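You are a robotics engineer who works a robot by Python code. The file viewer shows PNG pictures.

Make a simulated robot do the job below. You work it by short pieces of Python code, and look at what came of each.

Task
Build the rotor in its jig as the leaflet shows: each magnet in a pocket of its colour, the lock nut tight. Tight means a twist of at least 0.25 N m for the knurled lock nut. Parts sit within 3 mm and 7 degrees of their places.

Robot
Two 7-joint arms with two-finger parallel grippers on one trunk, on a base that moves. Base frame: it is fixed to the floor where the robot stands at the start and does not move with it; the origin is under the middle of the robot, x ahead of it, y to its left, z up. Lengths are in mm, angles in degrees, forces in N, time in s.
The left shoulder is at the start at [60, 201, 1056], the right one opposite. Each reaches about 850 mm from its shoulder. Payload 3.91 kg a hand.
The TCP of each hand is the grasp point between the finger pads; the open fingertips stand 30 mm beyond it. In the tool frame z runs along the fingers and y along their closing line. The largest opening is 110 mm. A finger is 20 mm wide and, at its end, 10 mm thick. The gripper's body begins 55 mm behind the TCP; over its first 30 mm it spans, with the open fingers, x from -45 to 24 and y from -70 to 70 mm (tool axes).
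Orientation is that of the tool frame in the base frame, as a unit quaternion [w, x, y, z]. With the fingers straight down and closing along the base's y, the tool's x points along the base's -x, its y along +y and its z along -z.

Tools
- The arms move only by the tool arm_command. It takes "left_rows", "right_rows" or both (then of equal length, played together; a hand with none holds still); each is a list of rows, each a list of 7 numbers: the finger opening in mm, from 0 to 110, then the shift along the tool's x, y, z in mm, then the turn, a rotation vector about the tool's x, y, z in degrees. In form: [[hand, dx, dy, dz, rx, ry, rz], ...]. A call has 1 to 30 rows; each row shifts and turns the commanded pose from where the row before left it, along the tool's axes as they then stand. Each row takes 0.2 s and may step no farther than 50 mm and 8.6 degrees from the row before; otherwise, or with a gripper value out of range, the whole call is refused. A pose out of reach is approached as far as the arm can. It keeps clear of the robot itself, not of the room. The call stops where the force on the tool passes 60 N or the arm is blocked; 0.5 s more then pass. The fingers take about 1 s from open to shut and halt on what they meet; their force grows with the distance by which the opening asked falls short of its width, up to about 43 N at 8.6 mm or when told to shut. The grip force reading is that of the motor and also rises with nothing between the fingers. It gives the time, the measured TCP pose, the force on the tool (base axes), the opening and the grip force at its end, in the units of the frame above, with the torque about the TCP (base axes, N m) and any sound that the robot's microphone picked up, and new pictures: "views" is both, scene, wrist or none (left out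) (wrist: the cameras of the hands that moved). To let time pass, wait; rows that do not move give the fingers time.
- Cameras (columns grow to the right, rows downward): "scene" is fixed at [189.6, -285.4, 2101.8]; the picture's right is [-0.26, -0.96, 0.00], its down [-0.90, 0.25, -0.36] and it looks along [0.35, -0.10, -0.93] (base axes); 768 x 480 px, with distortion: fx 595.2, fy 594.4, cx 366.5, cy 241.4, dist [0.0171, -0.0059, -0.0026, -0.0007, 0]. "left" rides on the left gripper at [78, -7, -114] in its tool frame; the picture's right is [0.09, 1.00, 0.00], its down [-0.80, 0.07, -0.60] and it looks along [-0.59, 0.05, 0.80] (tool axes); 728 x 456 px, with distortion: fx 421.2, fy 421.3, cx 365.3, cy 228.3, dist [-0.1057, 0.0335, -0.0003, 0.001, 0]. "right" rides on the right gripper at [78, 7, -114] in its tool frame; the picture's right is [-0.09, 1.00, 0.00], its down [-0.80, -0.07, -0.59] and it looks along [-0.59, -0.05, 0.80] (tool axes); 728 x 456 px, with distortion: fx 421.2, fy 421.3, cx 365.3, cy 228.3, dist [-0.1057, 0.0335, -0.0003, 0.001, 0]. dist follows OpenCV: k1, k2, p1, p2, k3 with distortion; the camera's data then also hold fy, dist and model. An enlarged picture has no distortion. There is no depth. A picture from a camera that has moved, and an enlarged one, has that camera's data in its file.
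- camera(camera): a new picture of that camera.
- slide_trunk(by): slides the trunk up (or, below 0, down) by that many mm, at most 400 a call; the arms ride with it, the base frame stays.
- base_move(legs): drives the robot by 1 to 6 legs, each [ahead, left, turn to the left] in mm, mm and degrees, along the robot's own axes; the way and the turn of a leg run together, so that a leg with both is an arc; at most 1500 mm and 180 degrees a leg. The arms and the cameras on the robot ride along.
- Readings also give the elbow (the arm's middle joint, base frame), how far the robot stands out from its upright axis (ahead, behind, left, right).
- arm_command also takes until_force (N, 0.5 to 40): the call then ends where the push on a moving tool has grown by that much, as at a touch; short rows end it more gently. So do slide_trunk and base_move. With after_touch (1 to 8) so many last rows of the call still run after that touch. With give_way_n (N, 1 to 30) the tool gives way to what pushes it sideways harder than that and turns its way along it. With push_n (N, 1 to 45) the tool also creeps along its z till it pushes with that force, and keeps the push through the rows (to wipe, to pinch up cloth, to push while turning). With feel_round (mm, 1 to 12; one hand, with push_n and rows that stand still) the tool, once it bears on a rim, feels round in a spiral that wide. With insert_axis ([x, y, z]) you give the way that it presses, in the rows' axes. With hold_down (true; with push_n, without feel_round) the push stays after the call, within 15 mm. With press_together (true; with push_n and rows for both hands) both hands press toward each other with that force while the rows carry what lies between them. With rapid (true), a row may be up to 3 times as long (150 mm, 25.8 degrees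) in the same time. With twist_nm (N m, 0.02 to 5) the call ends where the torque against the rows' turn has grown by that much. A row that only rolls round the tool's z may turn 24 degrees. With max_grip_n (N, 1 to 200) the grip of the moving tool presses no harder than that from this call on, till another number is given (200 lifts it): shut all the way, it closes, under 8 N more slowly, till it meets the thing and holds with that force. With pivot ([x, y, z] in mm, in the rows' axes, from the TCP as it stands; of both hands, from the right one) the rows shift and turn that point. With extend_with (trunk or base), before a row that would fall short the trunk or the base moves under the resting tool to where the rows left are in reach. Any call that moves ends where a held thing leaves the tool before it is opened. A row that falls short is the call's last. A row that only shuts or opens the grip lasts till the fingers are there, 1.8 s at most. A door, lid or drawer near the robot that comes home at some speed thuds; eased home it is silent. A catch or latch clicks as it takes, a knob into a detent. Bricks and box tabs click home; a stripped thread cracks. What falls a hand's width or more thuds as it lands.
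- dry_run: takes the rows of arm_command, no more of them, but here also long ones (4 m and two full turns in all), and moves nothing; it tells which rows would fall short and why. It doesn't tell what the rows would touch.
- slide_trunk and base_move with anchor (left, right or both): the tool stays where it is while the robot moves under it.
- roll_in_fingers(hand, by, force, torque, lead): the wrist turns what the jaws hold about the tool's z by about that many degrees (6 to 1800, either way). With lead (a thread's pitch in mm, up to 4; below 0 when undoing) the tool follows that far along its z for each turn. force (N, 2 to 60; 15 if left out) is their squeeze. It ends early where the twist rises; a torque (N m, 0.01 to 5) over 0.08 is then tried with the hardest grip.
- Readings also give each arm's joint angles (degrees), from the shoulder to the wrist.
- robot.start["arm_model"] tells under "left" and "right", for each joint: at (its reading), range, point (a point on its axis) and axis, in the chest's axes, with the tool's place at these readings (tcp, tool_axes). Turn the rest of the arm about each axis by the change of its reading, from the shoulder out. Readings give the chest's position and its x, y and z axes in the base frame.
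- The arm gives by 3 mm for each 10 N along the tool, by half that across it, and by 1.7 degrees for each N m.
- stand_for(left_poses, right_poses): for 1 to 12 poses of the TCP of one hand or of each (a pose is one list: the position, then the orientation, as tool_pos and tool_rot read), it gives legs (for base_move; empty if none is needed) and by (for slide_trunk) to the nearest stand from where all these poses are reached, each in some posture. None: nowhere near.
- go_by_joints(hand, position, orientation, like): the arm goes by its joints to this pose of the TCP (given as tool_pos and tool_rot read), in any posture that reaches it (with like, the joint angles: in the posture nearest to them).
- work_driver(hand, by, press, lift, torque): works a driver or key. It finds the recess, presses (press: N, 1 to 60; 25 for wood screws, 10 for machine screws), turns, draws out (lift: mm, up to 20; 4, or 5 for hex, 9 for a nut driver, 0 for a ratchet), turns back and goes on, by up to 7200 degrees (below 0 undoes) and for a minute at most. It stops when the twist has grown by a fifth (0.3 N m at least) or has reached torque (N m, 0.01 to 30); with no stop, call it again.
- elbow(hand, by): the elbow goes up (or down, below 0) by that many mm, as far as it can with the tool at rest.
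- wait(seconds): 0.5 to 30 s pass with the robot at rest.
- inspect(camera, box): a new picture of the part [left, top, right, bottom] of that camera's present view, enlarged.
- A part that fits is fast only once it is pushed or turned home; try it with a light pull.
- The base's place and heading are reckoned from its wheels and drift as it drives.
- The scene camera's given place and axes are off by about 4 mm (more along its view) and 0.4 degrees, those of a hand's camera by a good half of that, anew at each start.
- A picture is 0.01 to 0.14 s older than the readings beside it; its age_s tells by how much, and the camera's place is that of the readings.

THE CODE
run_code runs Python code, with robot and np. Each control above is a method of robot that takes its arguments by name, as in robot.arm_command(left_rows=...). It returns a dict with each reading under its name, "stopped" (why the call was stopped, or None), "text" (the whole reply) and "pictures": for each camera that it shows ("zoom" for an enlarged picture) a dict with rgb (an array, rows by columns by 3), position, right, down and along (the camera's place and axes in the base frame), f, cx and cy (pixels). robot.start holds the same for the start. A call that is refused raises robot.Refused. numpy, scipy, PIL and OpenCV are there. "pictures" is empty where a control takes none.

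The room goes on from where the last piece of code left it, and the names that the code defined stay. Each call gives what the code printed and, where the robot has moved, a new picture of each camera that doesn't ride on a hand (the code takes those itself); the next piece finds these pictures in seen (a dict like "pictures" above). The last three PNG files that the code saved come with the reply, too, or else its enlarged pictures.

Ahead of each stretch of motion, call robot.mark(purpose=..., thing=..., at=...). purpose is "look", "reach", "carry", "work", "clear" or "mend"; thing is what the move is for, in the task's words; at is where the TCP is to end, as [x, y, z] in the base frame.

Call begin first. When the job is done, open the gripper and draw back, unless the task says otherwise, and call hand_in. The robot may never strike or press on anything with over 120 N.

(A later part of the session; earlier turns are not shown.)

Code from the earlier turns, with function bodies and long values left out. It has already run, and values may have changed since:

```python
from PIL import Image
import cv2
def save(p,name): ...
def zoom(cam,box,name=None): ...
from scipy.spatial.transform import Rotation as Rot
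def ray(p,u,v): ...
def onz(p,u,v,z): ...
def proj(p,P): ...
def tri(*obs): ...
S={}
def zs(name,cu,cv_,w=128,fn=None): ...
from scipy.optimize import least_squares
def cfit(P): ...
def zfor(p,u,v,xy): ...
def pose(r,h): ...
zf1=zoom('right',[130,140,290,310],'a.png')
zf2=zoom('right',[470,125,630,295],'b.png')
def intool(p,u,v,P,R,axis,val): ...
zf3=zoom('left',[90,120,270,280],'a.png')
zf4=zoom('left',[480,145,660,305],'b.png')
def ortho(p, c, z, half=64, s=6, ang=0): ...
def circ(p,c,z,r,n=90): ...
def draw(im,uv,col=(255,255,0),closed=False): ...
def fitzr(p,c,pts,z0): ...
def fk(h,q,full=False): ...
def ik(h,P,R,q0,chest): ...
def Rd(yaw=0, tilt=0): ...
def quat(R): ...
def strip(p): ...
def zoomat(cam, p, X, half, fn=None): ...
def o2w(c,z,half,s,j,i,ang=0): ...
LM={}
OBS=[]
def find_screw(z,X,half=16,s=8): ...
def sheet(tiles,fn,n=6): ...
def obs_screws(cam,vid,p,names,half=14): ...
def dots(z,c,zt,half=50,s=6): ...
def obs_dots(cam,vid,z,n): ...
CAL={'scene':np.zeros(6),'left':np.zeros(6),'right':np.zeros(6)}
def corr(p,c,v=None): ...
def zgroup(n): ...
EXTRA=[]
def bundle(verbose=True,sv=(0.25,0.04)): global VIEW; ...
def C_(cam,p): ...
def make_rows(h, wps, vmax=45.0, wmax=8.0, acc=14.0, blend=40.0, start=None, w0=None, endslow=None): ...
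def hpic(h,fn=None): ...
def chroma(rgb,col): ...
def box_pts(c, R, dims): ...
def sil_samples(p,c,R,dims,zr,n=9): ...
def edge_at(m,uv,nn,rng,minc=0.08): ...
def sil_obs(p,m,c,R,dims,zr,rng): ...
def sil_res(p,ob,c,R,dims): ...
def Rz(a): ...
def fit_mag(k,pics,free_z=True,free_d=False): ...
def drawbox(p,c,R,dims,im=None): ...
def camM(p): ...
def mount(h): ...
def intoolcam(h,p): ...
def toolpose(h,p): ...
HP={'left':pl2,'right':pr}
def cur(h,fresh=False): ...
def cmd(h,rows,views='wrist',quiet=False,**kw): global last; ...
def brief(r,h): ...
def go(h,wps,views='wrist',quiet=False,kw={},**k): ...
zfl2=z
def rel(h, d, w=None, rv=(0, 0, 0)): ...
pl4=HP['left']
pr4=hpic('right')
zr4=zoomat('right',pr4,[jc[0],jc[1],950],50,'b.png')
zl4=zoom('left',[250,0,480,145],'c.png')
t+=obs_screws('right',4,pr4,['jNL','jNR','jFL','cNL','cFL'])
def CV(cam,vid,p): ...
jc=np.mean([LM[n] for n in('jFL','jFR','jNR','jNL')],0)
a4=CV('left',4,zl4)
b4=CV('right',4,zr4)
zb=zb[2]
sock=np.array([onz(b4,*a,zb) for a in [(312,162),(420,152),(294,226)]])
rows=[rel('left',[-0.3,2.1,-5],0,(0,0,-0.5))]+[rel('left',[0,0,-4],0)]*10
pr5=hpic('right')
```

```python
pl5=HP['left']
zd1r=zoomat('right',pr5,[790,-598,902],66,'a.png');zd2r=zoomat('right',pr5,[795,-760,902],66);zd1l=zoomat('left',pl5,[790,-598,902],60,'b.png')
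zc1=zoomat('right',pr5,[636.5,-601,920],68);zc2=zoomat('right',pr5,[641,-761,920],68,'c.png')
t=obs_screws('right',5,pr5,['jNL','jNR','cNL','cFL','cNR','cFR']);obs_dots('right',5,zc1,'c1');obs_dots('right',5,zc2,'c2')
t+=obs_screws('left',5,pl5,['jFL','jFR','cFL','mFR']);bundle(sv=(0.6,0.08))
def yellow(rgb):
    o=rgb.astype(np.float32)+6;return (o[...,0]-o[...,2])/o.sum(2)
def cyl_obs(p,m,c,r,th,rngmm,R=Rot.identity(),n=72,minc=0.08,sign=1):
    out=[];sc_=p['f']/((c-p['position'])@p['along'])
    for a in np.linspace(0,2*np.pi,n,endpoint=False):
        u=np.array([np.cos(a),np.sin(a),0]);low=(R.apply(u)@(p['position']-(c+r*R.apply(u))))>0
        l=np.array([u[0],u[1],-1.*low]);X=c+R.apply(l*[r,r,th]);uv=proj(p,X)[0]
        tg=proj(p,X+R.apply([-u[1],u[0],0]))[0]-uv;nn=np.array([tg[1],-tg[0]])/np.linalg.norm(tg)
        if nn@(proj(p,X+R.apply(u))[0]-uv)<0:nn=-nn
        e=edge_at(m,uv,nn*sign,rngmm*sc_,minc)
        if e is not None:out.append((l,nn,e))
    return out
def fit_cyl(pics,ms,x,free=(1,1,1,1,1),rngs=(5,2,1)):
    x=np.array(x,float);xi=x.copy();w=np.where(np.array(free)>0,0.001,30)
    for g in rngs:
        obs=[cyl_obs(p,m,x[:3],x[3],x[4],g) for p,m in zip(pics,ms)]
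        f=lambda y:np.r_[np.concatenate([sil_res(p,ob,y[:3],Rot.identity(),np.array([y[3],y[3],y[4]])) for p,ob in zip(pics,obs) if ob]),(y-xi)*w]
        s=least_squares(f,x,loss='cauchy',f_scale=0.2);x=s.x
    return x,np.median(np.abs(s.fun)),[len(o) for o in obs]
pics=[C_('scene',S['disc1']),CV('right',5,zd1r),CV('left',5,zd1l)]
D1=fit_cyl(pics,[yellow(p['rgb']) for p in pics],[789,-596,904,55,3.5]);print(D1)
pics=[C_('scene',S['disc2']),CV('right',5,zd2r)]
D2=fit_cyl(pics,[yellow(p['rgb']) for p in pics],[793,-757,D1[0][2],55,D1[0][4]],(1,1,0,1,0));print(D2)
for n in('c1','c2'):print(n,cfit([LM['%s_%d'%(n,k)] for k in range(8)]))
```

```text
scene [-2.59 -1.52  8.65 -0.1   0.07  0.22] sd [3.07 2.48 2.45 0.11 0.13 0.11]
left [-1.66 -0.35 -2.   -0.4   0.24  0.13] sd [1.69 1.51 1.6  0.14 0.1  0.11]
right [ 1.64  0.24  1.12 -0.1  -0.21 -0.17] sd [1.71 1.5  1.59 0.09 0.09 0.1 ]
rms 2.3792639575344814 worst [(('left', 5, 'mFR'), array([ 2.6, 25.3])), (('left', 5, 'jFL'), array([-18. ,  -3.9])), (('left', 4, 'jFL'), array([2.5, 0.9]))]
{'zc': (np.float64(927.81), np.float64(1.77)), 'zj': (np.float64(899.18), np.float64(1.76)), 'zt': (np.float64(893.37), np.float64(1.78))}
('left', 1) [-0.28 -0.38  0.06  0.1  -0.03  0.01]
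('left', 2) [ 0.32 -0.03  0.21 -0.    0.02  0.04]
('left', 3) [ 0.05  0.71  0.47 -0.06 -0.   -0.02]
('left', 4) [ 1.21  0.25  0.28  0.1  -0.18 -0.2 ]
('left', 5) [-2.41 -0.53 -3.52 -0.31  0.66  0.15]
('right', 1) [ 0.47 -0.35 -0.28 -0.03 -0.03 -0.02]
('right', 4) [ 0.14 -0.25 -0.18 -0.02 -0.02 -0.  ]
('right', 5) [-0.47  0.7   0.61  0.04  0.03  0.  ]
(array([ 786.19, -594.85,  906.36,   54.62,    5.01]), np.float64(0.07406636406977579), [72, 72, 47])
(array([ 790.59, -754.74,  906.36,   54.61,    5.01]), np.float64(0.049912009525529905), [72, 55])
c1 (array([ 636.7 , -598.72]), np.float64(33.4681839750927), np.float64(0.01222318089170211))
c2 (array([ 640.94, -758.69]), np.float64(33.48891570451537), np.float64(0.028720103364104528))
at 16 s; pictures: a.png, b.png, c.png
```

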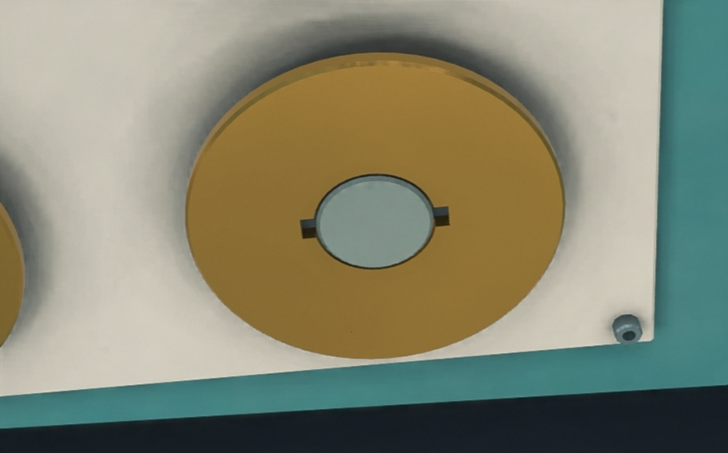

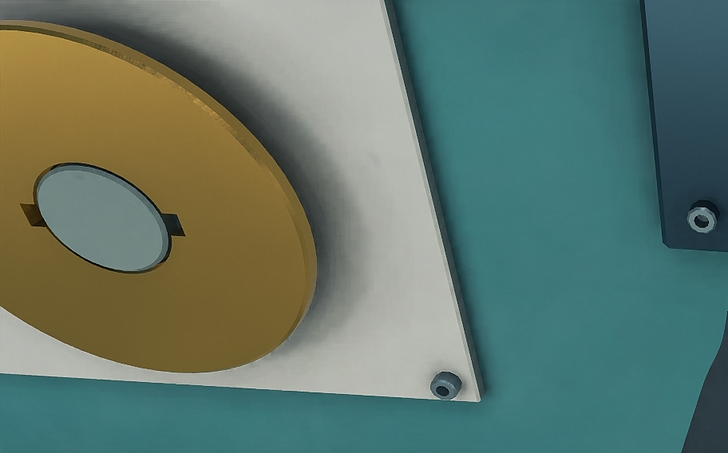

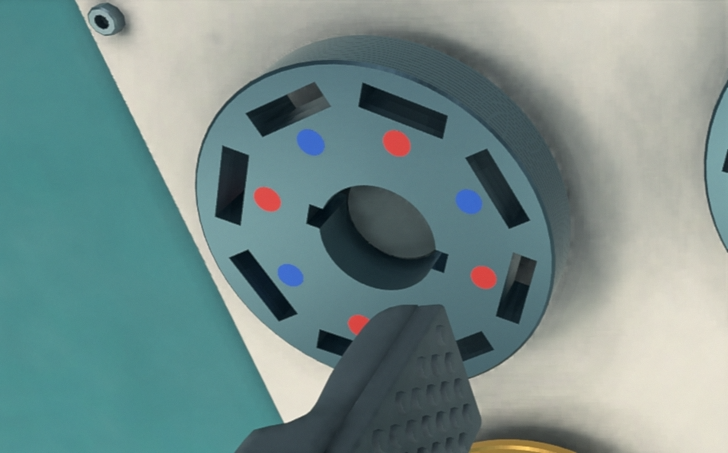

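```python
OBS[:]=[o for o in OBS if o[:3] not in [('left',5,'mFR'),('left',5,'jFL')]]
FO=[('left',zf3,(478,52),(9.6,-1,110)),('left',zf3,(493,174),(-9.6,-1,110)),('left',zf4,(191,47),(9.6,1,110)),('left',zf4,(153,161),(-9.6,1,110)),('left',zfl2,(222,142),(9.6,-1,40)),('left',zfl2,(514,167),(9.6,1,40)),
    ('right',zf1,(392,68),(9.6,-1,110)),('right',zf1,(430,180),(-9.6,-1,110)),('right',zf2,(275,50),(9.6,1,110)),('right',zf2,(255,165),(-9.6,1,110))]
FO=[(h,strip(intoolcam(h,p)),uv,g) for h,p,uv,g in FO]
def fres(C):
    out=[]
    for h,p,uv,(x,s,w) in FO:
        X=onz(corr(p,C[['scene','left','right'].index(h)]),*uv,29.8);out+=[(X[0]-x)/0.5,(X[1]-s*(w/2+0.9))/0.3]
    return np.array(out)
EXTRA[:]=[fres]
bundle(sv=(0.6,0.08));print(fres([CAL['scene'],CAL['left'],CAL['right']]))
pics=[C_('scene',S['disc1']),CV('right',5,zd1r),CV('left',5,zd1l)]
D1=fit_cyl(pics,[yellow(p['rgb']) for p in pics],[788,-596,905,55,3.5]);print(D1)
pics=[C_('scene',S['disc2']),CV('right',5,zd2r)]
D2=fit_cyl(pics,[yellow(p['rgb']) for p in pics],[793,-757,D1[0][2],55,D1[0][4]],(1,1,0,1,0));print(D2)
for n in('c1','c2'):print(n,cfit([LM['%s_%d'%(n,k)] for k in range(8)]))
jc=np.mean([LM[n] for n in('jFL','jFR','jNR','jNL')],0);print(jc)
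cc1=np.mean([LM['c1_%d'%k] for k in range(8)],0)
o=ortho(CV('right',5,zc1),cc1,cc1[2]-0.7,60,6.4)
for r_ in (55,17.8):cv2.circle(o,(384*16-8,384*16-8),int(r_*6.4*16),(255,255,0),1,cv2.LINE_AA,4)
Image.fromarray(o).save('a.png')
o=ortho(CV('right',5,zd1r),D1[0],D1[0][2],30,12.8);Image.fromarray(o).save('b.png')
```

```text
scene [-0.38 -0.68  7.25 -0.15  0.02  0.24] sd [2.41 2.11 1.15 0.1  0.11 0.06]
left [ 0.18  0.42 -0.35  0.01  0.    0.05] sd [0.27 0.35 0.38 0.11 0.08 0.07]
right [-0.3  -2.18  2.11 -0.06 -0.18 -0.13] sd [0.28 0.33 0.42 0.08 0.07 0.07]
rms 0.22687765023278442 worst [(('scene', 0, 'cNR'), array([-0.9,  0.1])), (('left', 4, 'jFL'), array([-0.4, -0.8])), (('scene', 0, 'cNL'), array([-0.7, -0.6]))]
{'zc': (np.float64(924.68), np.float64(0.62)), 'zj': (np.float64(896.25), np.float64(0.59)), 'zt': (np.float64(890.29), np.float64(0.58))}
('left', 1) [ 0.23 -0.56  0.17  0.07  0.03  0.02]
('left', 2) [ 0.29  0.07  0.02 -0.01  0.02  0.07]
('left', 3) [-0.1   0.51  0.12 -0.05 -0.02  0.03]
('left', 4) [-0.5  -0.63 -0.55  0.01 -0.04 -0.08]
('left', 5) [-0.29 -0.16  0.04  0.02 -0.01 -0.01]
('right', 1) [ 0.6  -0.07 -0.32 -0.04 -0.02 -0.02]
('right', 4) [ 0.23 -0.07 -0.17 -0.04 -0.01  0.  ]
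('right', 5) [-0.32  0.99  0.57  0.03  0.04 -0.  ]
[ 0.23  0.29  0.67 -0.35 -0.27  0.18 -0.04 -0.13  0.41 -0.1  -0.12 -0.23  0.01 -0.24 -0.78  0.15 -0.55  1.18  0.42 -0.59]
(array([ 785.45, -596.16,  903.23,   54.81,    4.69]), np.float64(0.05510304253139119), [72, 72, 48])
(array([ 789.67, -756.37,  903.23,   54.8 ,    4.69]), np.float64(0.04333016255500524), [72, 55])
c1 (array([ 635.61, -600.09]), np.float64(33.56516899826514), np.float64(0.011537680547932439))
c2 (array([ 639.79, -760.47]), np.float64(33.57006500113255), np.float64(0.020928449917670087))
[ 704.65 -362.8   896.25]
at 16 s; pictures: a.png, b.png
```

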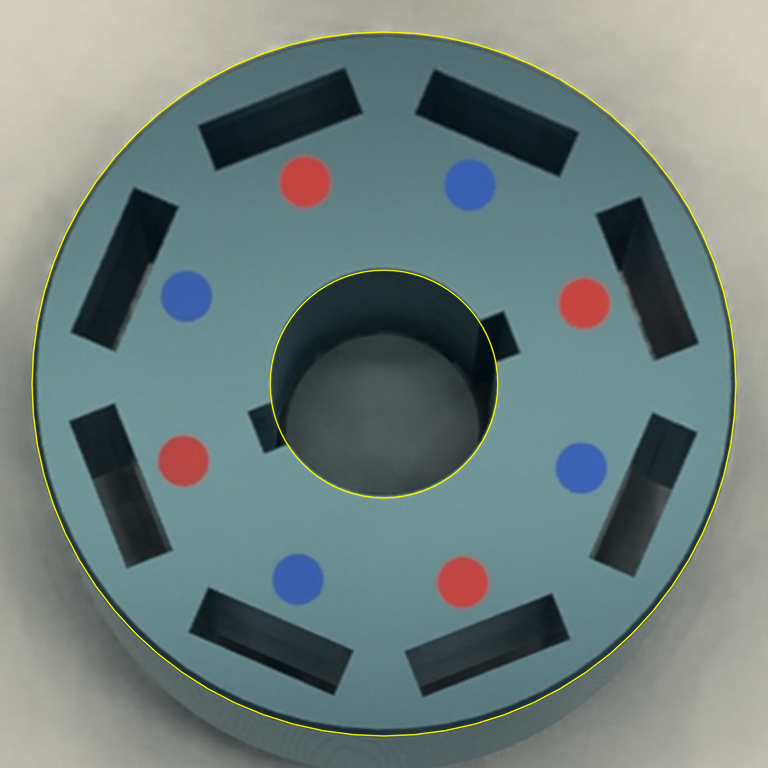

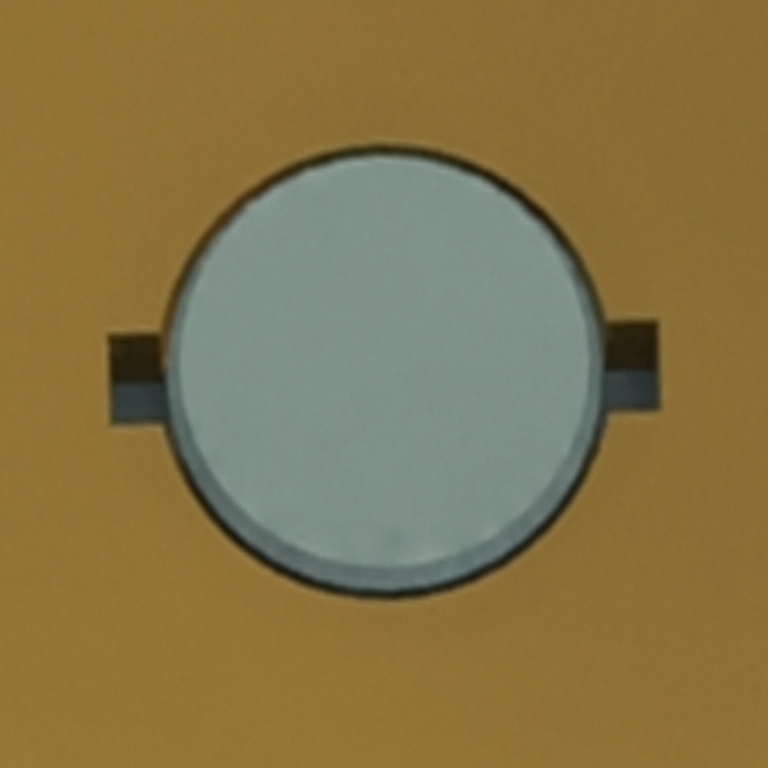

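```python
robot.mark(purpose='clear',thing='shaft',at=[641,-150,1075])
P,R=cur('left')
rows=[[44,0,0,0,0,0,0]]+make_rows('left',[(P+[0,0,50],None,44,30),([670,-250,1100],Rd(1.5),44),([641,-150,1075],Rd(1.5),40)],w0=44,blend=22)
r=cmd('left',rows)
pl6=HP['left'];save(pl6,'a.png');pr6=hpic('right')
zr6=zoomat('right',pr6,[jc[0],jc[1],985],75,'b.png')
zs6=zoom('scene',[295,165,390,240],'c.png')
```

```text
t=19.4 left P=[ 637.52 -148.53 1066.6 ] (read [ 0.38 -0.07  1.  ]) yaw=1.44 z=[ 0.31 -0.15] F=[0.4, -0.3, 0.3] T=[-0.01, 0.0, 0.0] w=40.6 g=0.1 stop=None
at 19 s; pictures: scene, a.png, b.png, c.png
```

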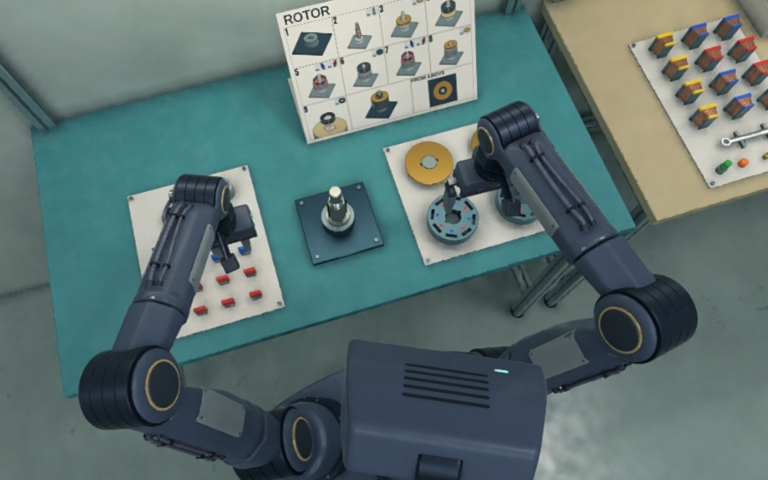

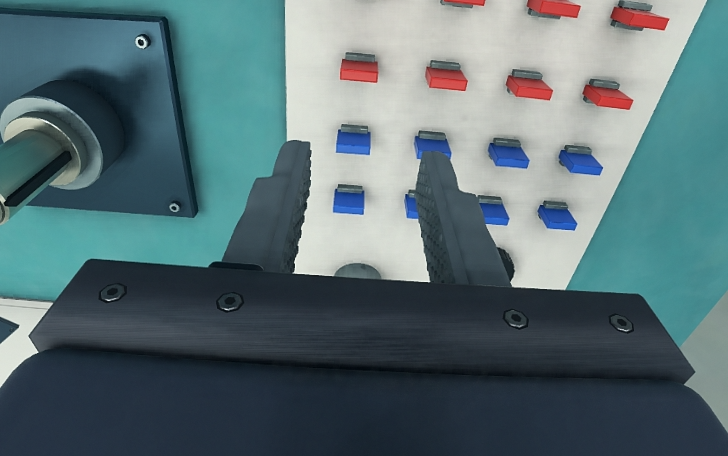

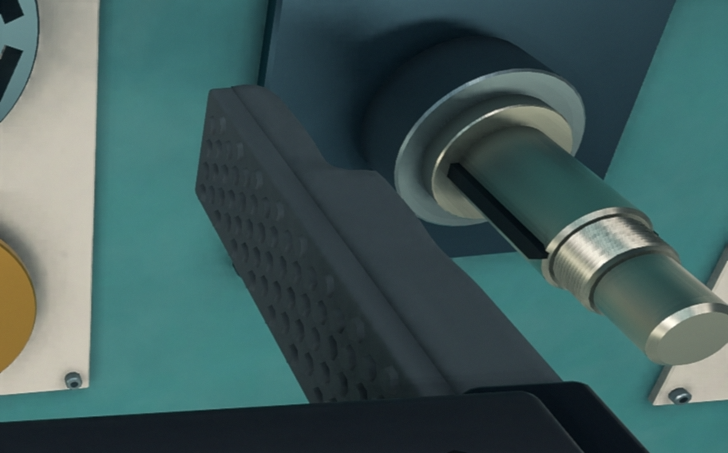

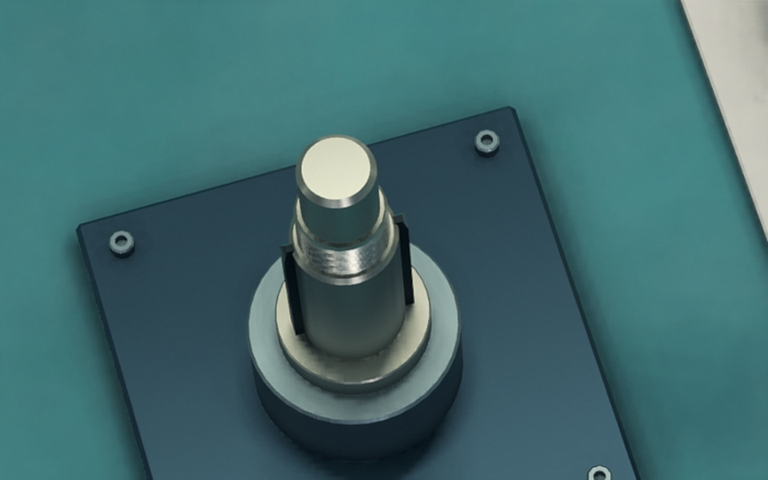

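```python
t=obs_screws('left',6,pl6,['jNL','jFL']);t+=obs_screws('right',6,pr6,['jNL','jNR','cNL','cFL','cNR','mFR']);bundle(sv=(0.6,0.08))
zl6=zoom('left',[0,110,150,240],'a.png');zk6=zoom('right',[630,150,728,270],'b.png');zs6b=zoom('scene',[315,182,363,232],'c.png')
a=C_('scene',zs6);b=CV('right',6,zr6)
print(tri((a,336,169),(b,700,338)))
```

```text
scene [-0.22 -0.39  6.94 -0.14  0.02  0.22] sd [2.26 2.06 1.07 0.09 0.1  0.06]
left [ 0.17  0.44 -0.31  0.02  0.01  0.02] sd [0.26 0.33 0.38 0.1  0.07 0.07]
right [-0.3  -2.16  2.06 -0.05 -0.18 -0.16] sd [0.26 0.31 0.41 0.08 0.07 0.07]
rms 0.22412730789359867 worst [(('left', 4, 'jFL'), array([-0.4, -0.8])), (('scene', 0, 'cNR'), array([-0.8,  0.1])), (('right', 1, 'jFL'), array([0.3, 0.7]))]
{'zc': (np.float64(924.51), np.float64(0.59)), 'zj': (np.float64(896.01), np.float64(0.55)), 'zt': (np.float64(890.07), np.float64(0.54))}
('left', 1) [ 0.34 -0.74  0.06  0.08  0.02  0.02]
('left', 2) [ 0.36 -0.03  0.01  0.    0.02  0.08]
('left', 3) [-0.03  0.39  0.11 -0.04 -0.01  0.03]
('left', 4) [-0.54 -0.74 -0.61  0.01 -0.04 -0.07]
('left', 5) [-0.3  -0.27  0.02  0.03 -0.01 -0.01]
('left', 6) [-0.23  0.61  0.29 -0.05 -0.   -0.04]
('right', 1) [ 0.44 -0.21 -0.28 -0.05 -0.02 -0.01]
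('right', 4) [ 0.15 -0.1  -0.17 -0.04 -0.02  0.01]
('right', 5) [-0.46  0.88  0.62  0.03  0.04  0.01]
('right', 6) [ 0.34  0.19 -0.15  0.01  0.01 -0.03]
(array([ 703.26, -362.78, 1043.84]), [np.float64(0.09316774625008706), np.float64(0.09316774624989999)])
at 19 s; pictures: a.png, b.png, c.png
```

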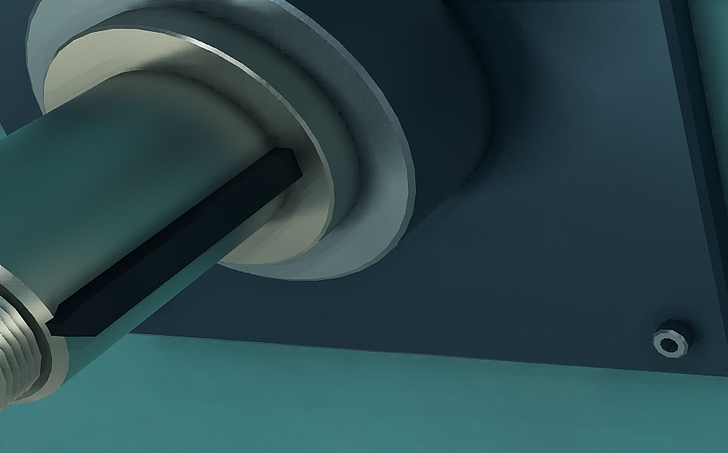

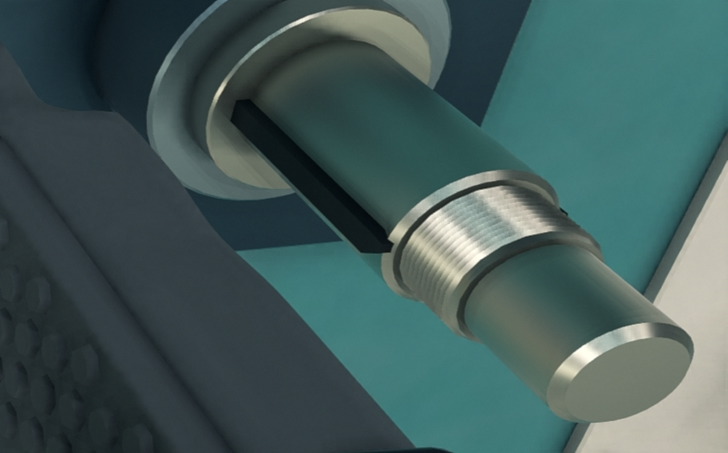

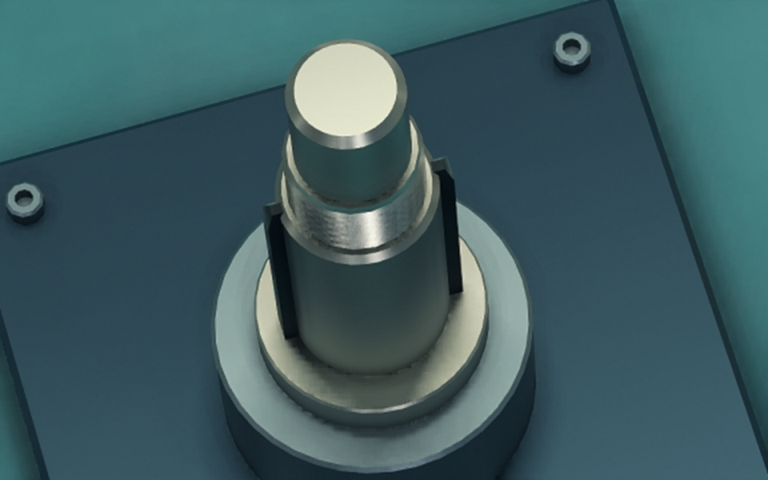

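```python
a=C_('scene',zs6b);b=CV('right',6,zk6);l=CV('left',6,zl6)
top=tri((a,345.5,88.5),(b,627,380));print('top',top)
kl=tri((a,286,338.5),(l,294,149));kr=tri((a,462.5,292),(b,236,101));print(kl,kr,np.degrees(np.arctan2(*(kl[0]-kr[0])[1::-1])))
print('key far',onz(l,302,175,kl[0][2]),onz(b,231,120,kr[0][2]))
print('key tip',tri((a,265,207),(l,64,335)),tri((a,446,158),(b,379,252)))
ax=np.array([704,-362.8])
print('collar',fitzr(b,ax,[(210,140),(225,85),(270,35),(340,8),(400,15),(428,50),(250,183)],935),fitzr(l,ax,[(44,90),(70,40),(130,28),(220,55),(300,120),(333,200),(300,258)],935))
print('body top',fitzr(b,ax,[(381,265),(400,228),(450,187),(500,171),(540,178)],995))
print('thread top',fitzr(b,ax,[(456,310),(475,268),(520,238),(565,229),(598,245)],1015))
print('boss',fitzr(b,ax,[(147,110),(165,55),(200,12),(170,175),(240,199)],926))
```

```text
top (array([ 704.32, -362.95, 1042.89]), [np.float64(0.054001013866786594), np.float64(0.054001013866722396)])
(array([ 701.53, -342.9 ,  933.9 ]), [np.float64(0.11528043304565544), np.float64(0.11528043304574365)]) (array([ 701.78, -383.51,  934.72]), [np.float64(0.3129024161731509), np.float64(0.3129024161733574)]) 90.34358593382504
key far [ 707.43 -343.19  933.9 ] [ 707.59 -383.25  934.72]
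key tip (array([ 704.  , -343.02,  997.36]), [np.float64(0.17116070942831718), np.float64(0.17116070942802464)]) (array([ 705.02, -382.76,  996.81]), [np.float64(0.18574968031201766), np.float64(0.18574968031165442)])
collar (array([934.06,  25.41]), np.float64(0.42268779283601887)) (array([935.08,  25.7 ]), np.float64(0.9034591166194161))
body top (array([995.66,  17.4 ]), np.float64(0.8484236516645893))
thread top (array([1013.26,   13.94]), np.float64(0.7311149779535633))
boss (array([923.53,  36.21]), np.float64(0.18859932196846785))
at 19 s; pictures: none, as the robot has not moved
```

```python
AX=np.array([704.5,-363.0]);KEY=90.7
robot.mark(purpose='reach',thing='first brass end disc',at=[803,-596,926])
r=go('right',[([800,-596,1010],Rd(1.5),110),([814,-595.4,952],Rd(1.5),110)],blend=50)
pr7=HP['right'];save(pr7,'a.png')
zd=zoom('right',[150,0,580,270],'b.png')
```

```text
t=22.5 right P=[ 813.8  -592.95  952.85] (read [-0.2  -0.55  0.55]) yaw=1.44 z=[ 0.18 -0.1 ] F=[-0.5, 1.2, 0.0] T=[-0.01, 0.01, 0.0] w=110.0 g=0.1 stop=None
at 22 s; pictures: scene, a.png, b.png
```

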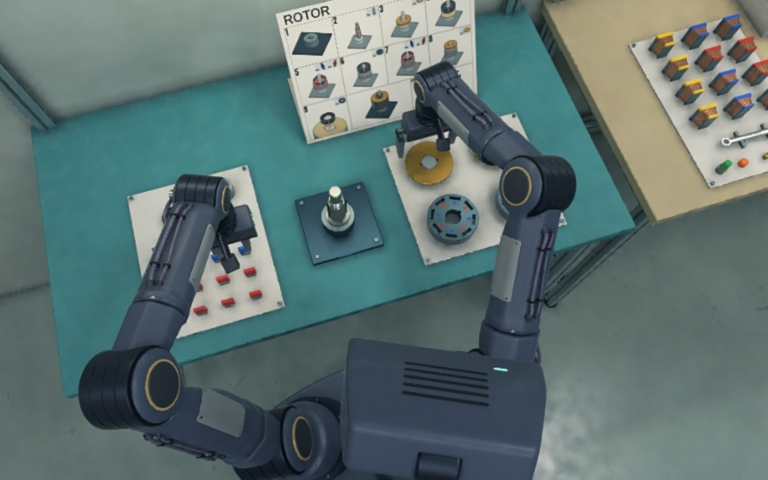

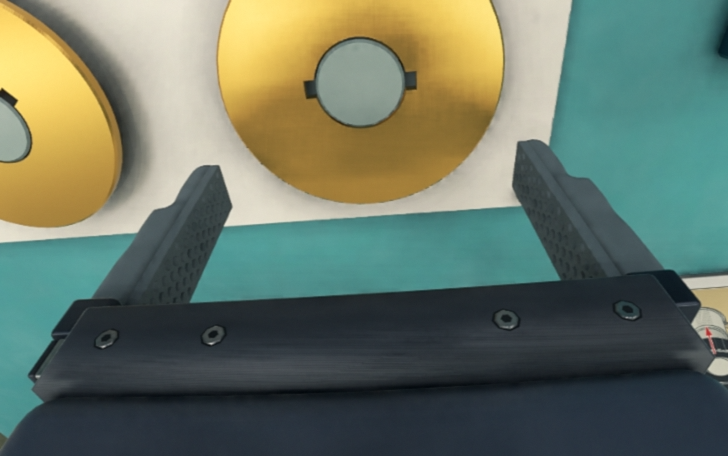

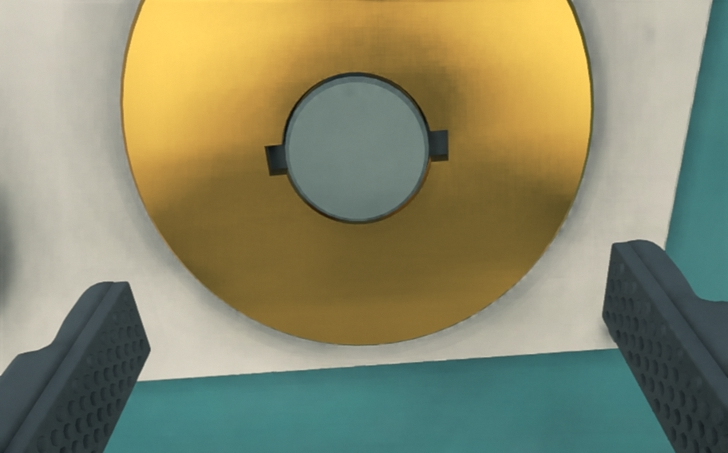

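```python
p=C_('right',zd)
x=fit_cyl([p],[yellow(p['rgb'])],[785.5,-595,903.2,54.8,4.7],(1,1,1,0,0));print(x)
x2=fit_cyl([p],[yellow(p['rgb'])],[785.5,-595,903.2,54.8,4.7],(1,1,0,1,0));print(x2)
P,R=cur('right');print(R.inv().apply(x[0][:3]-P),R.inv().apply(x2[0][:3]-P))
N=np.array([onz(p,*a,x[0][2]+0.4) for a in [(264.5,146),(269.5,175.5),(448,129.5),(448,160.5)]]);print(N,np.degrees(np.arctan2(*(N[2]+N[3]-N[0]-N[1])[1::-1])))
```

```text
(array([ 785.3 , -594.35,  902.68,   54.8 ,    4.7 ]), np.float64(0.03576960137689985), [50])
(array([ 785.13, -594.33,  903.2 ,   54.62,    4.7 ]), np.float64(0.036092629559859375), [50])
[28.68 -0.59 50.09] [28.85 -0.57 49.57]
[[ 782.71 -615.88  903.08]
 [ 789.78 -615.73  903.08]
 [ 781.52 -572.77  903.08]
 [ 788.73 -572.68  903.08]] 91.49147434691254
at 22 s; pictures: none, as the robot has not moved
```

```python
r=cmd('right',[[110,2,-0.58,11,0,0,0],[110,2.5,0,10,0,0,0],[110,3.5,0,5,0,0,0],[110,2.75,0,1.1,0,0,0]],until_force=4)
def discfit(h,x0tool,free=(1,1,1,0,0),fn='b.png'):
    z=zoom(h,[110,0,620,320],fn);p=C_(h,z);P,R=toolpose(h,z)
    x=fit_cyl([p],[yellow(p['rgb'])],[*(P+R.apply(x0tool)),54.8,4.7],free);print('world',x,'tool',R.inv().apply(x[0][:3]-P));return p,x[0]
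p,x=discfit('right',[18,0,22.7])
```

```text
t=24.3 right P=[ 801.89 -594.75  926.25] (read [0.91 0.65 0.65]) yaw=1.44 z=[ 0.17 -0.1 ] F=[-0.7, 0.6, -0.3] T=[-0.03, 0.02, 0.02] w=110.0 g=0.1 stop=None
world (array([ 784.13, -594.94,  903.14,   54.8 ,    4.7 ]), np.float64(0.02947373757696957), [58]) tool [17.83  0.3  23.05]
at 24 s; pictures: scene, b.png
```

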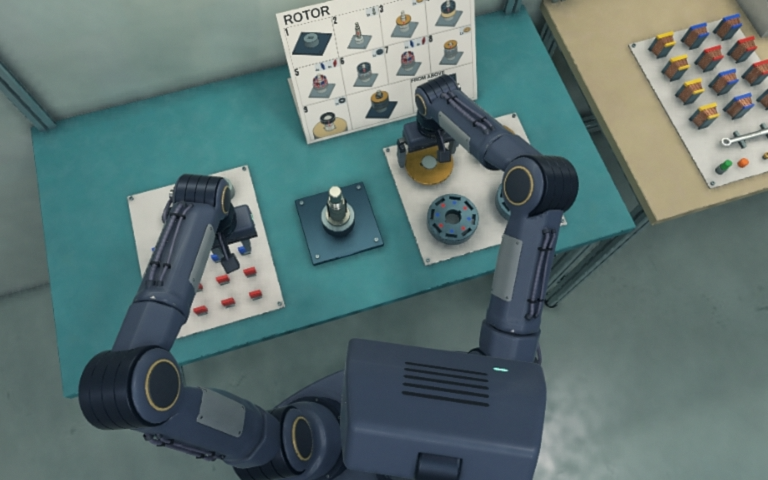

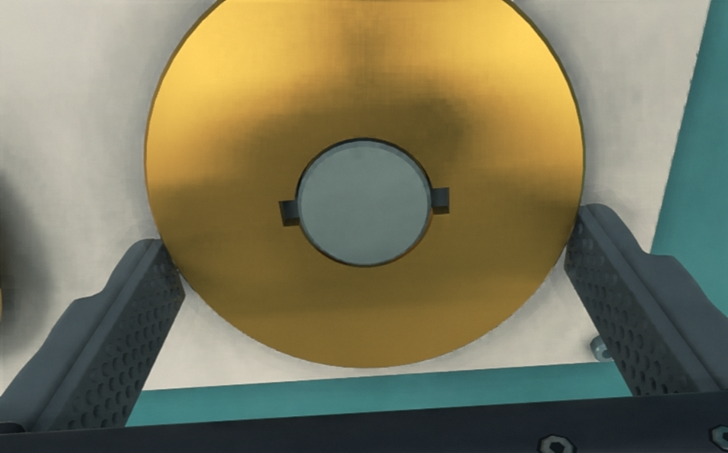

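```python
r=cmd('right',[[0,0,0.2,0,0,0,0],[0,0,0,0,0,0,0]])
p,x=discfit('right',[18,0,23])
```

```text
t=25.4 right P=[ 802.01 -594.36  926.31] (read [0.79 0.76 0.59]) yaw=1.51 z=[ 0.08 -0.11] F=[-0.4, 0.3, -0.1] T=[0.01, -0.05, 0.01] w=108.3 g=42.5 stop=None
world (array([ 784.4 , -595.06,  903.73,   54.8 ,    4.7 ]), np.float64(0.032997719001020935), [58]) tool [17.65 -0.19 22.56]
at 25 s; pictures: scene, b.png
```

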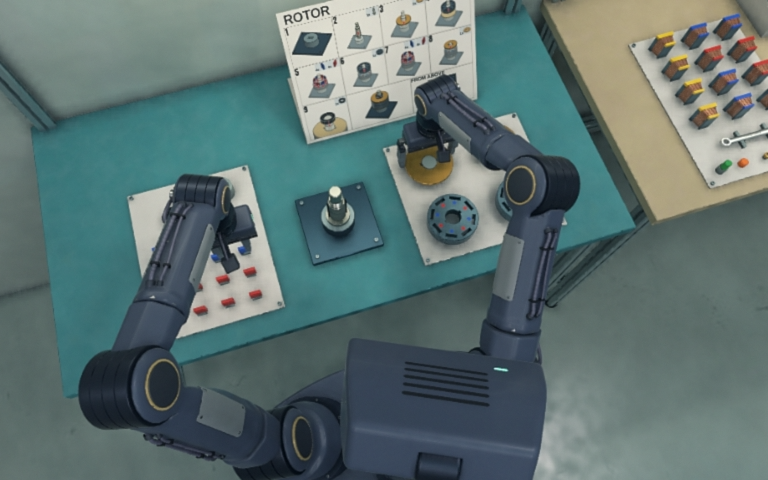

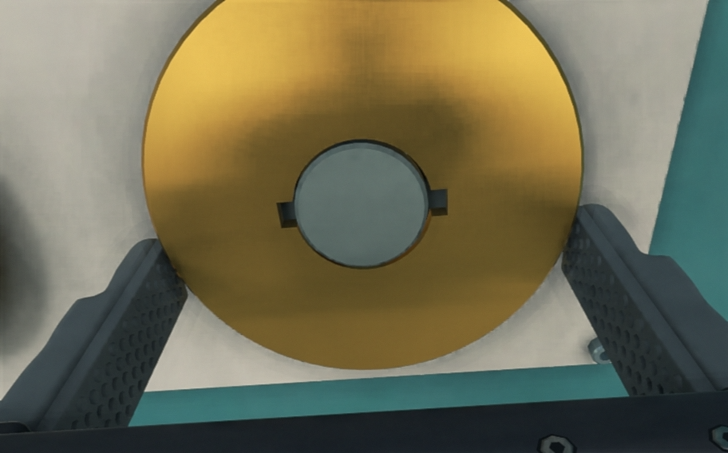

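```python
robot.mark(purpose='carry',thing='first brass end disc',at=[722,-363,993])
r=cmd('right',[[0,0,0,-3,0,0,0],[0,0,0,-5,0,0,0],[0,0,0,-6,0,0,0]])
def disc5(h,x0,fn='b.png',z=None):
    # pose of the held disc in the tool frame: centre, tilt about x and y
    if z is None:z=zoom(h,[110,0,620,320],fn)
    p=C_(h,intoolcam(h,z));m=yellow(p['rgb']);x=np.array(x0,float)
    Rf=lambda y:Rot.from_rotvec(np.radians([y[3],y[4],0]))*Rot.from_euler('x',180,degrees=True)
    for g in (5,2,1):
        ob=cyl_obs(p,m,x[:3],54.8,4.7,g,Rf(x),n=120)
        s=least_squares(lambda y:sil_res(p,ob,y[:3],Rf(y),np.array([54.8,54.8,4.7])),x,loss='cauchy',f_scale=0.1);x=s.x
    print('disc in tool',x,np.median(np.abs(s.fun)),len(ob));return p,x
_=disc5('right',[17.6,0,22.6,0,0],z=p)
p,xd=disc5('right',[17.6,0,22.6,0,0])
```

```text
t=26.5 right P=[ 802.06 -594.28  940.68] (read [ 0.54  0.28 -0.58]) yaw=1.46 z=[ 0.06 -0.08] F=[-0.3, 0.9, -4.0] T=[0.05, -0.06, -0.01] w=108.3 g=42.4 stop=None
disc in tool [17.58 -0.22 22.43 -0.19  0.38] 0.026365892337953695 98
disc in tool [17.56 -0.19 22.48 -0.1   0.15] 0.04871074301830447 98
at 26 s; pictures: scene, b.png
```

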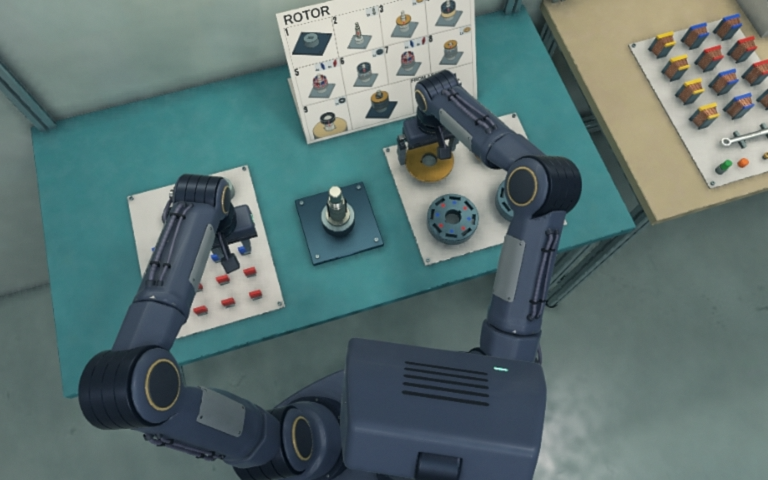

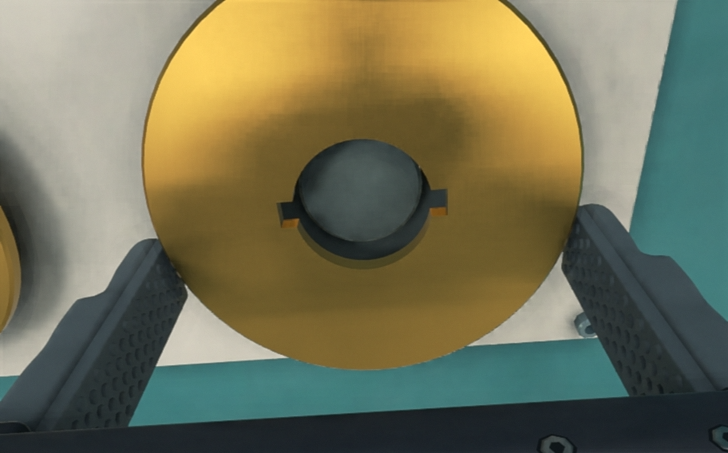

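```python
def tcp_for(xy,z,R,off):
    # TCP that puts the held point off (tool axes) at xy
    o=R.apply(off);return np.array([xy[0]-o[0],xy[1]-o[1],z])
R=Rd(0.7);T=tcp_for(AX,1076,R,[17.56,-0.19,25])
r=go('right',[([795,-575,1075],Rd(1.3),0),(T+[0,0,22],R,0),(T,R,0,15)],vmax=40,acc=10,blend=45)
p,xd=disc5('right',xd);pr8=HP['right'];save(pr8,'a.png')
zb=zoom('right',[300,70,430,170],'c.png')
```

```text
t=29.7 right P=[ 721.44 -363.7  1075.1 ] (read [1.06 0.5  2.2 ]) yaw=1.15 z=[0.01 0.11] F=[0.3, -0.4, -4.2] T=[0.02, -0.09, -0.02] w=108.3 g=42.9 stop=None
disc in tool [17.64 -0.13 22.29  0.01  0.1 ] 0.027195053855615502 97
at 30 s; pictures: scene, b.png, a.png, c.png
```

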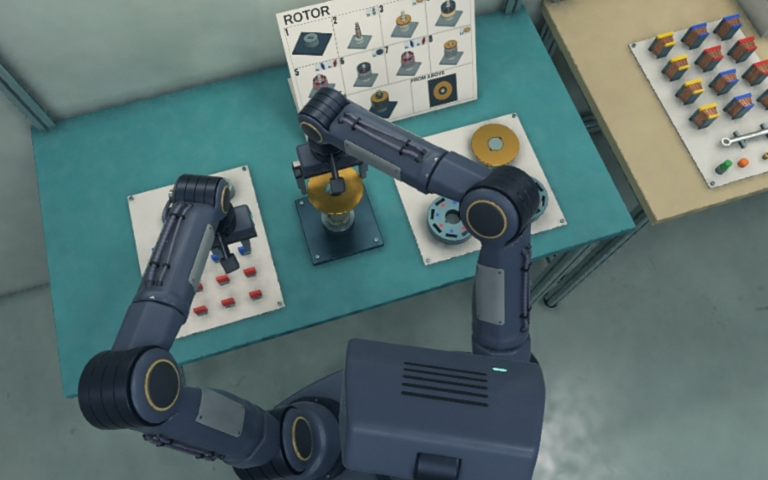

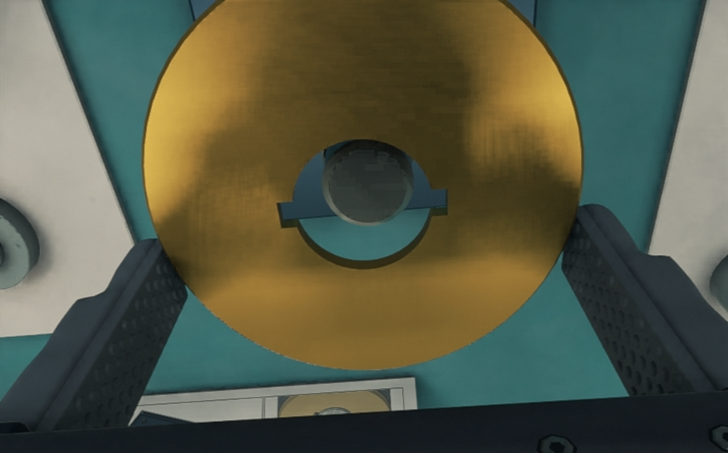

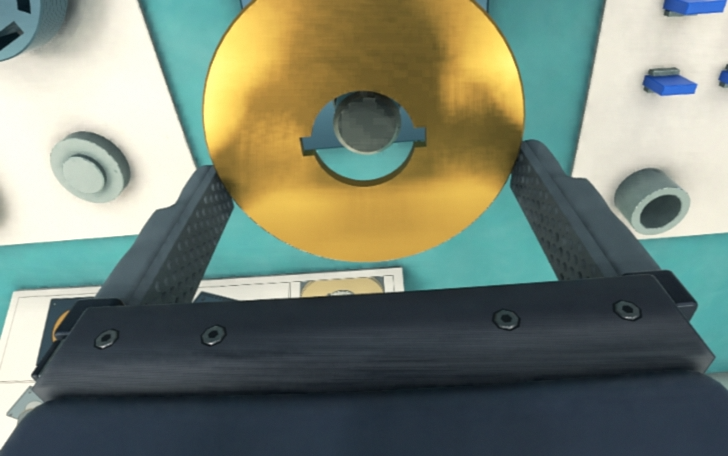

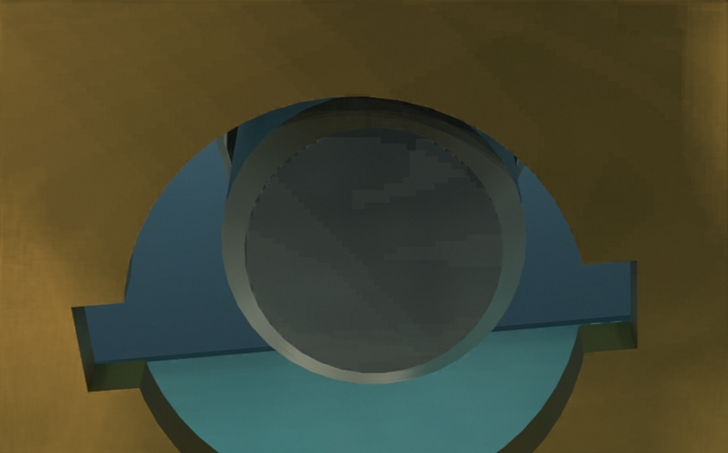

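```python
def circ_tool(h,z,pts,Rk,z0):
    p=C_(h,intoolcam(h,z))
    s=least_squares(lambda x:[np.linalg.norm(onz(p,*a,x[2])[:2]-x[:2])-Rk for a in pts],[0,0,z0]);return s.x,np.abs(s.fun).max()
pts=[(222,240),(250,328),(300,367),(378,384),(450,363),(500,320),(526,235)]
print(circ_tool('right',zb,pts,12.4,35))
p=C_('right',intoolcam('right',zb))
for zz in (33,34,35,36):print(zz,cfit([onz(p,*a,zz) for a in pts]))
N=np.array([onz(p,*a,22) for a in [(71,307),(88,391),(637,260),(638,348)]]);print(N,N.mean(0),np.degrees(np.arctan2(*(N[2]+N[3]-N[0]-N[1])[1::-1])))
```

```text
(array([  66.17,    5.77, -111.06]), np.float64(3.552713678800501e-15))
33 (array([19.18,  1.37]), np.float64(12.371894342832732), np.float64(0.09129864010331334))
34 (array([18.77,  1.33]), np.float64(12.45777656155622), np.float64(0.09193240964265857))
35 (array([18.36,  1.29]), np.float64(12.543658780279637), np.float64(0.0925661791820059))
36 (array([17.95,  1.26]), np.float64(12.629540999003092), np.float64(0.09319994872135286))
[[ 20.8  -21.71  22.  ]
 [ 13.66 -21.66  22.  ]
 [ 20.93  21.5   22.  ]
 [ 13.69  21.57  22.  ]] [17.27 -0.08 22.  ] 89.89715692396655
at 30 s; pictures: none, as the robot has not moved
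```

```python
r=cmd('right',[[0,1.0,1.0,6,0,0,0.45],[0,0.3,0.3,13,0,0,0],[0,0,0,15,0,0,0],[0,0,0,9,0,0,0],[0,0,0,3,0,0,0]])
zb=zoom('right',[280,70,450,230],'c.png');pl9=hpic('left');zl9=zoom('left',[0,90,190,260],'b.png')
```

```text
t=31.2 right P=[ 720.12 -362.43 1030.33] (read [0.68 1.83 0.17]) yaw=0.50 z=[ 0.08 -0.11] F=[1.1, 0.1, -3.3] T=[0.0, -0.08, -0.01] w=108.3 g=43.3 stop=None
at 31 s; pictures: scene, c.png, b.png
```

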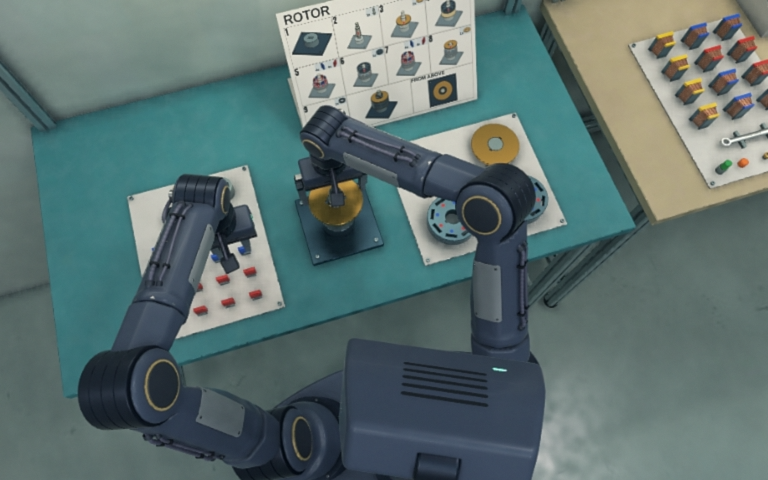

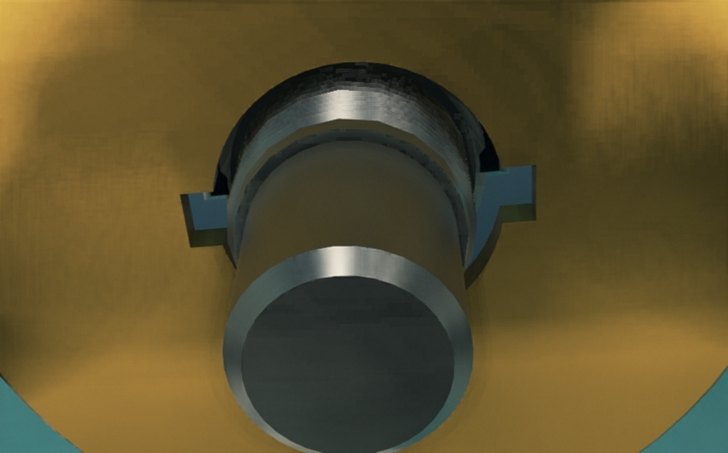

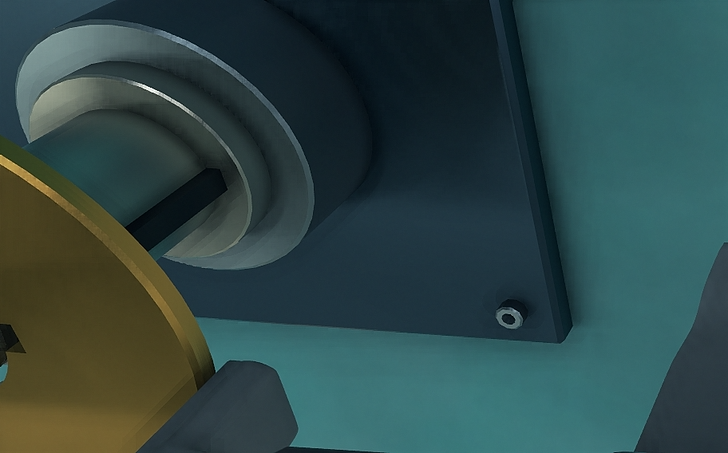

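```python
p=C_('right',intoolcam('right',zb))
pts=[(223,350),(245,285),(290,255),(345,246),(410,260),(455,298),(473,355),(455,412),(245,420)]
for zz in (-13,-12,-11,-10):print(zz,cfit([onz(p,*a,zz) for a in pts]))
pts=[(227,215),(245,170),(290,133),(345,119),(405,132),(455,170),(476,215)]
for zz in (15,16,17,18):print(zz,cfit([onz(p,*a,zz) for a in pts]))
N=np.array([onz(p,*a,22) for a in [(180,194),(190,247),(537,165),(537,220)]]);print(N.mean(0))
```

```text
-13 (array([17.22, -1.03]), np.float64(12.526049968996977), np.float64(0.15066706206004646))
-12 (array([16.59, -1.11]), np.float64(12.653793119614287), np.float64(0.15220359474588496))
-11 (array([15.97, -1.18]), np.float64(12.781536270231618), np.float64(0.153740127431724))
-10 (array([15.34, -1.26]), np.float64(12.909279420848955), np.float64(0.1552766601175616))
15 (array([16.14, -1.07]), np.float64(14.935119211911411), np.float64(0.06819980471241853))
16 (array([15.64, -1.13]), np.float64(15.053598748954085), np.float64(0.068740830275996))
17 (array([15.15, -1.19]), np.float64(15.172078285996799), np.float64(0.06928185583957455))
18 (array([14.65, -1.25]), np.float64(15.290557823039483), np.float64(0.0698228814031526))
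[17.27 -0.02 22.  ]
at 31 s; pictures: none, as the robot has not moved
```

```python
r=cmd('right',[[0,-0.6,-0.9,2,0,0,0]]+[[0,0,0,3,0,0,0]]*3+[[0,0,0,5,0,0,0]]*5,until_force=6)
save(HP['right'],'a.png');zl9=zoom('left',[0,90,190,260],'b.png')
```

```text
t=33.4 right P=[ 720.11 -362.72  994.14] (read [ 0.39 -0.38  0.76]) yaw=0.54 z=[ 0.03 -0.03] F=[0.1, -0.7, -2.9] T=[0.01, -0.07, 0.0] w=108.3 g=42.6 stop=None
at 33 s; pictures: scene, a.png, b.png
```

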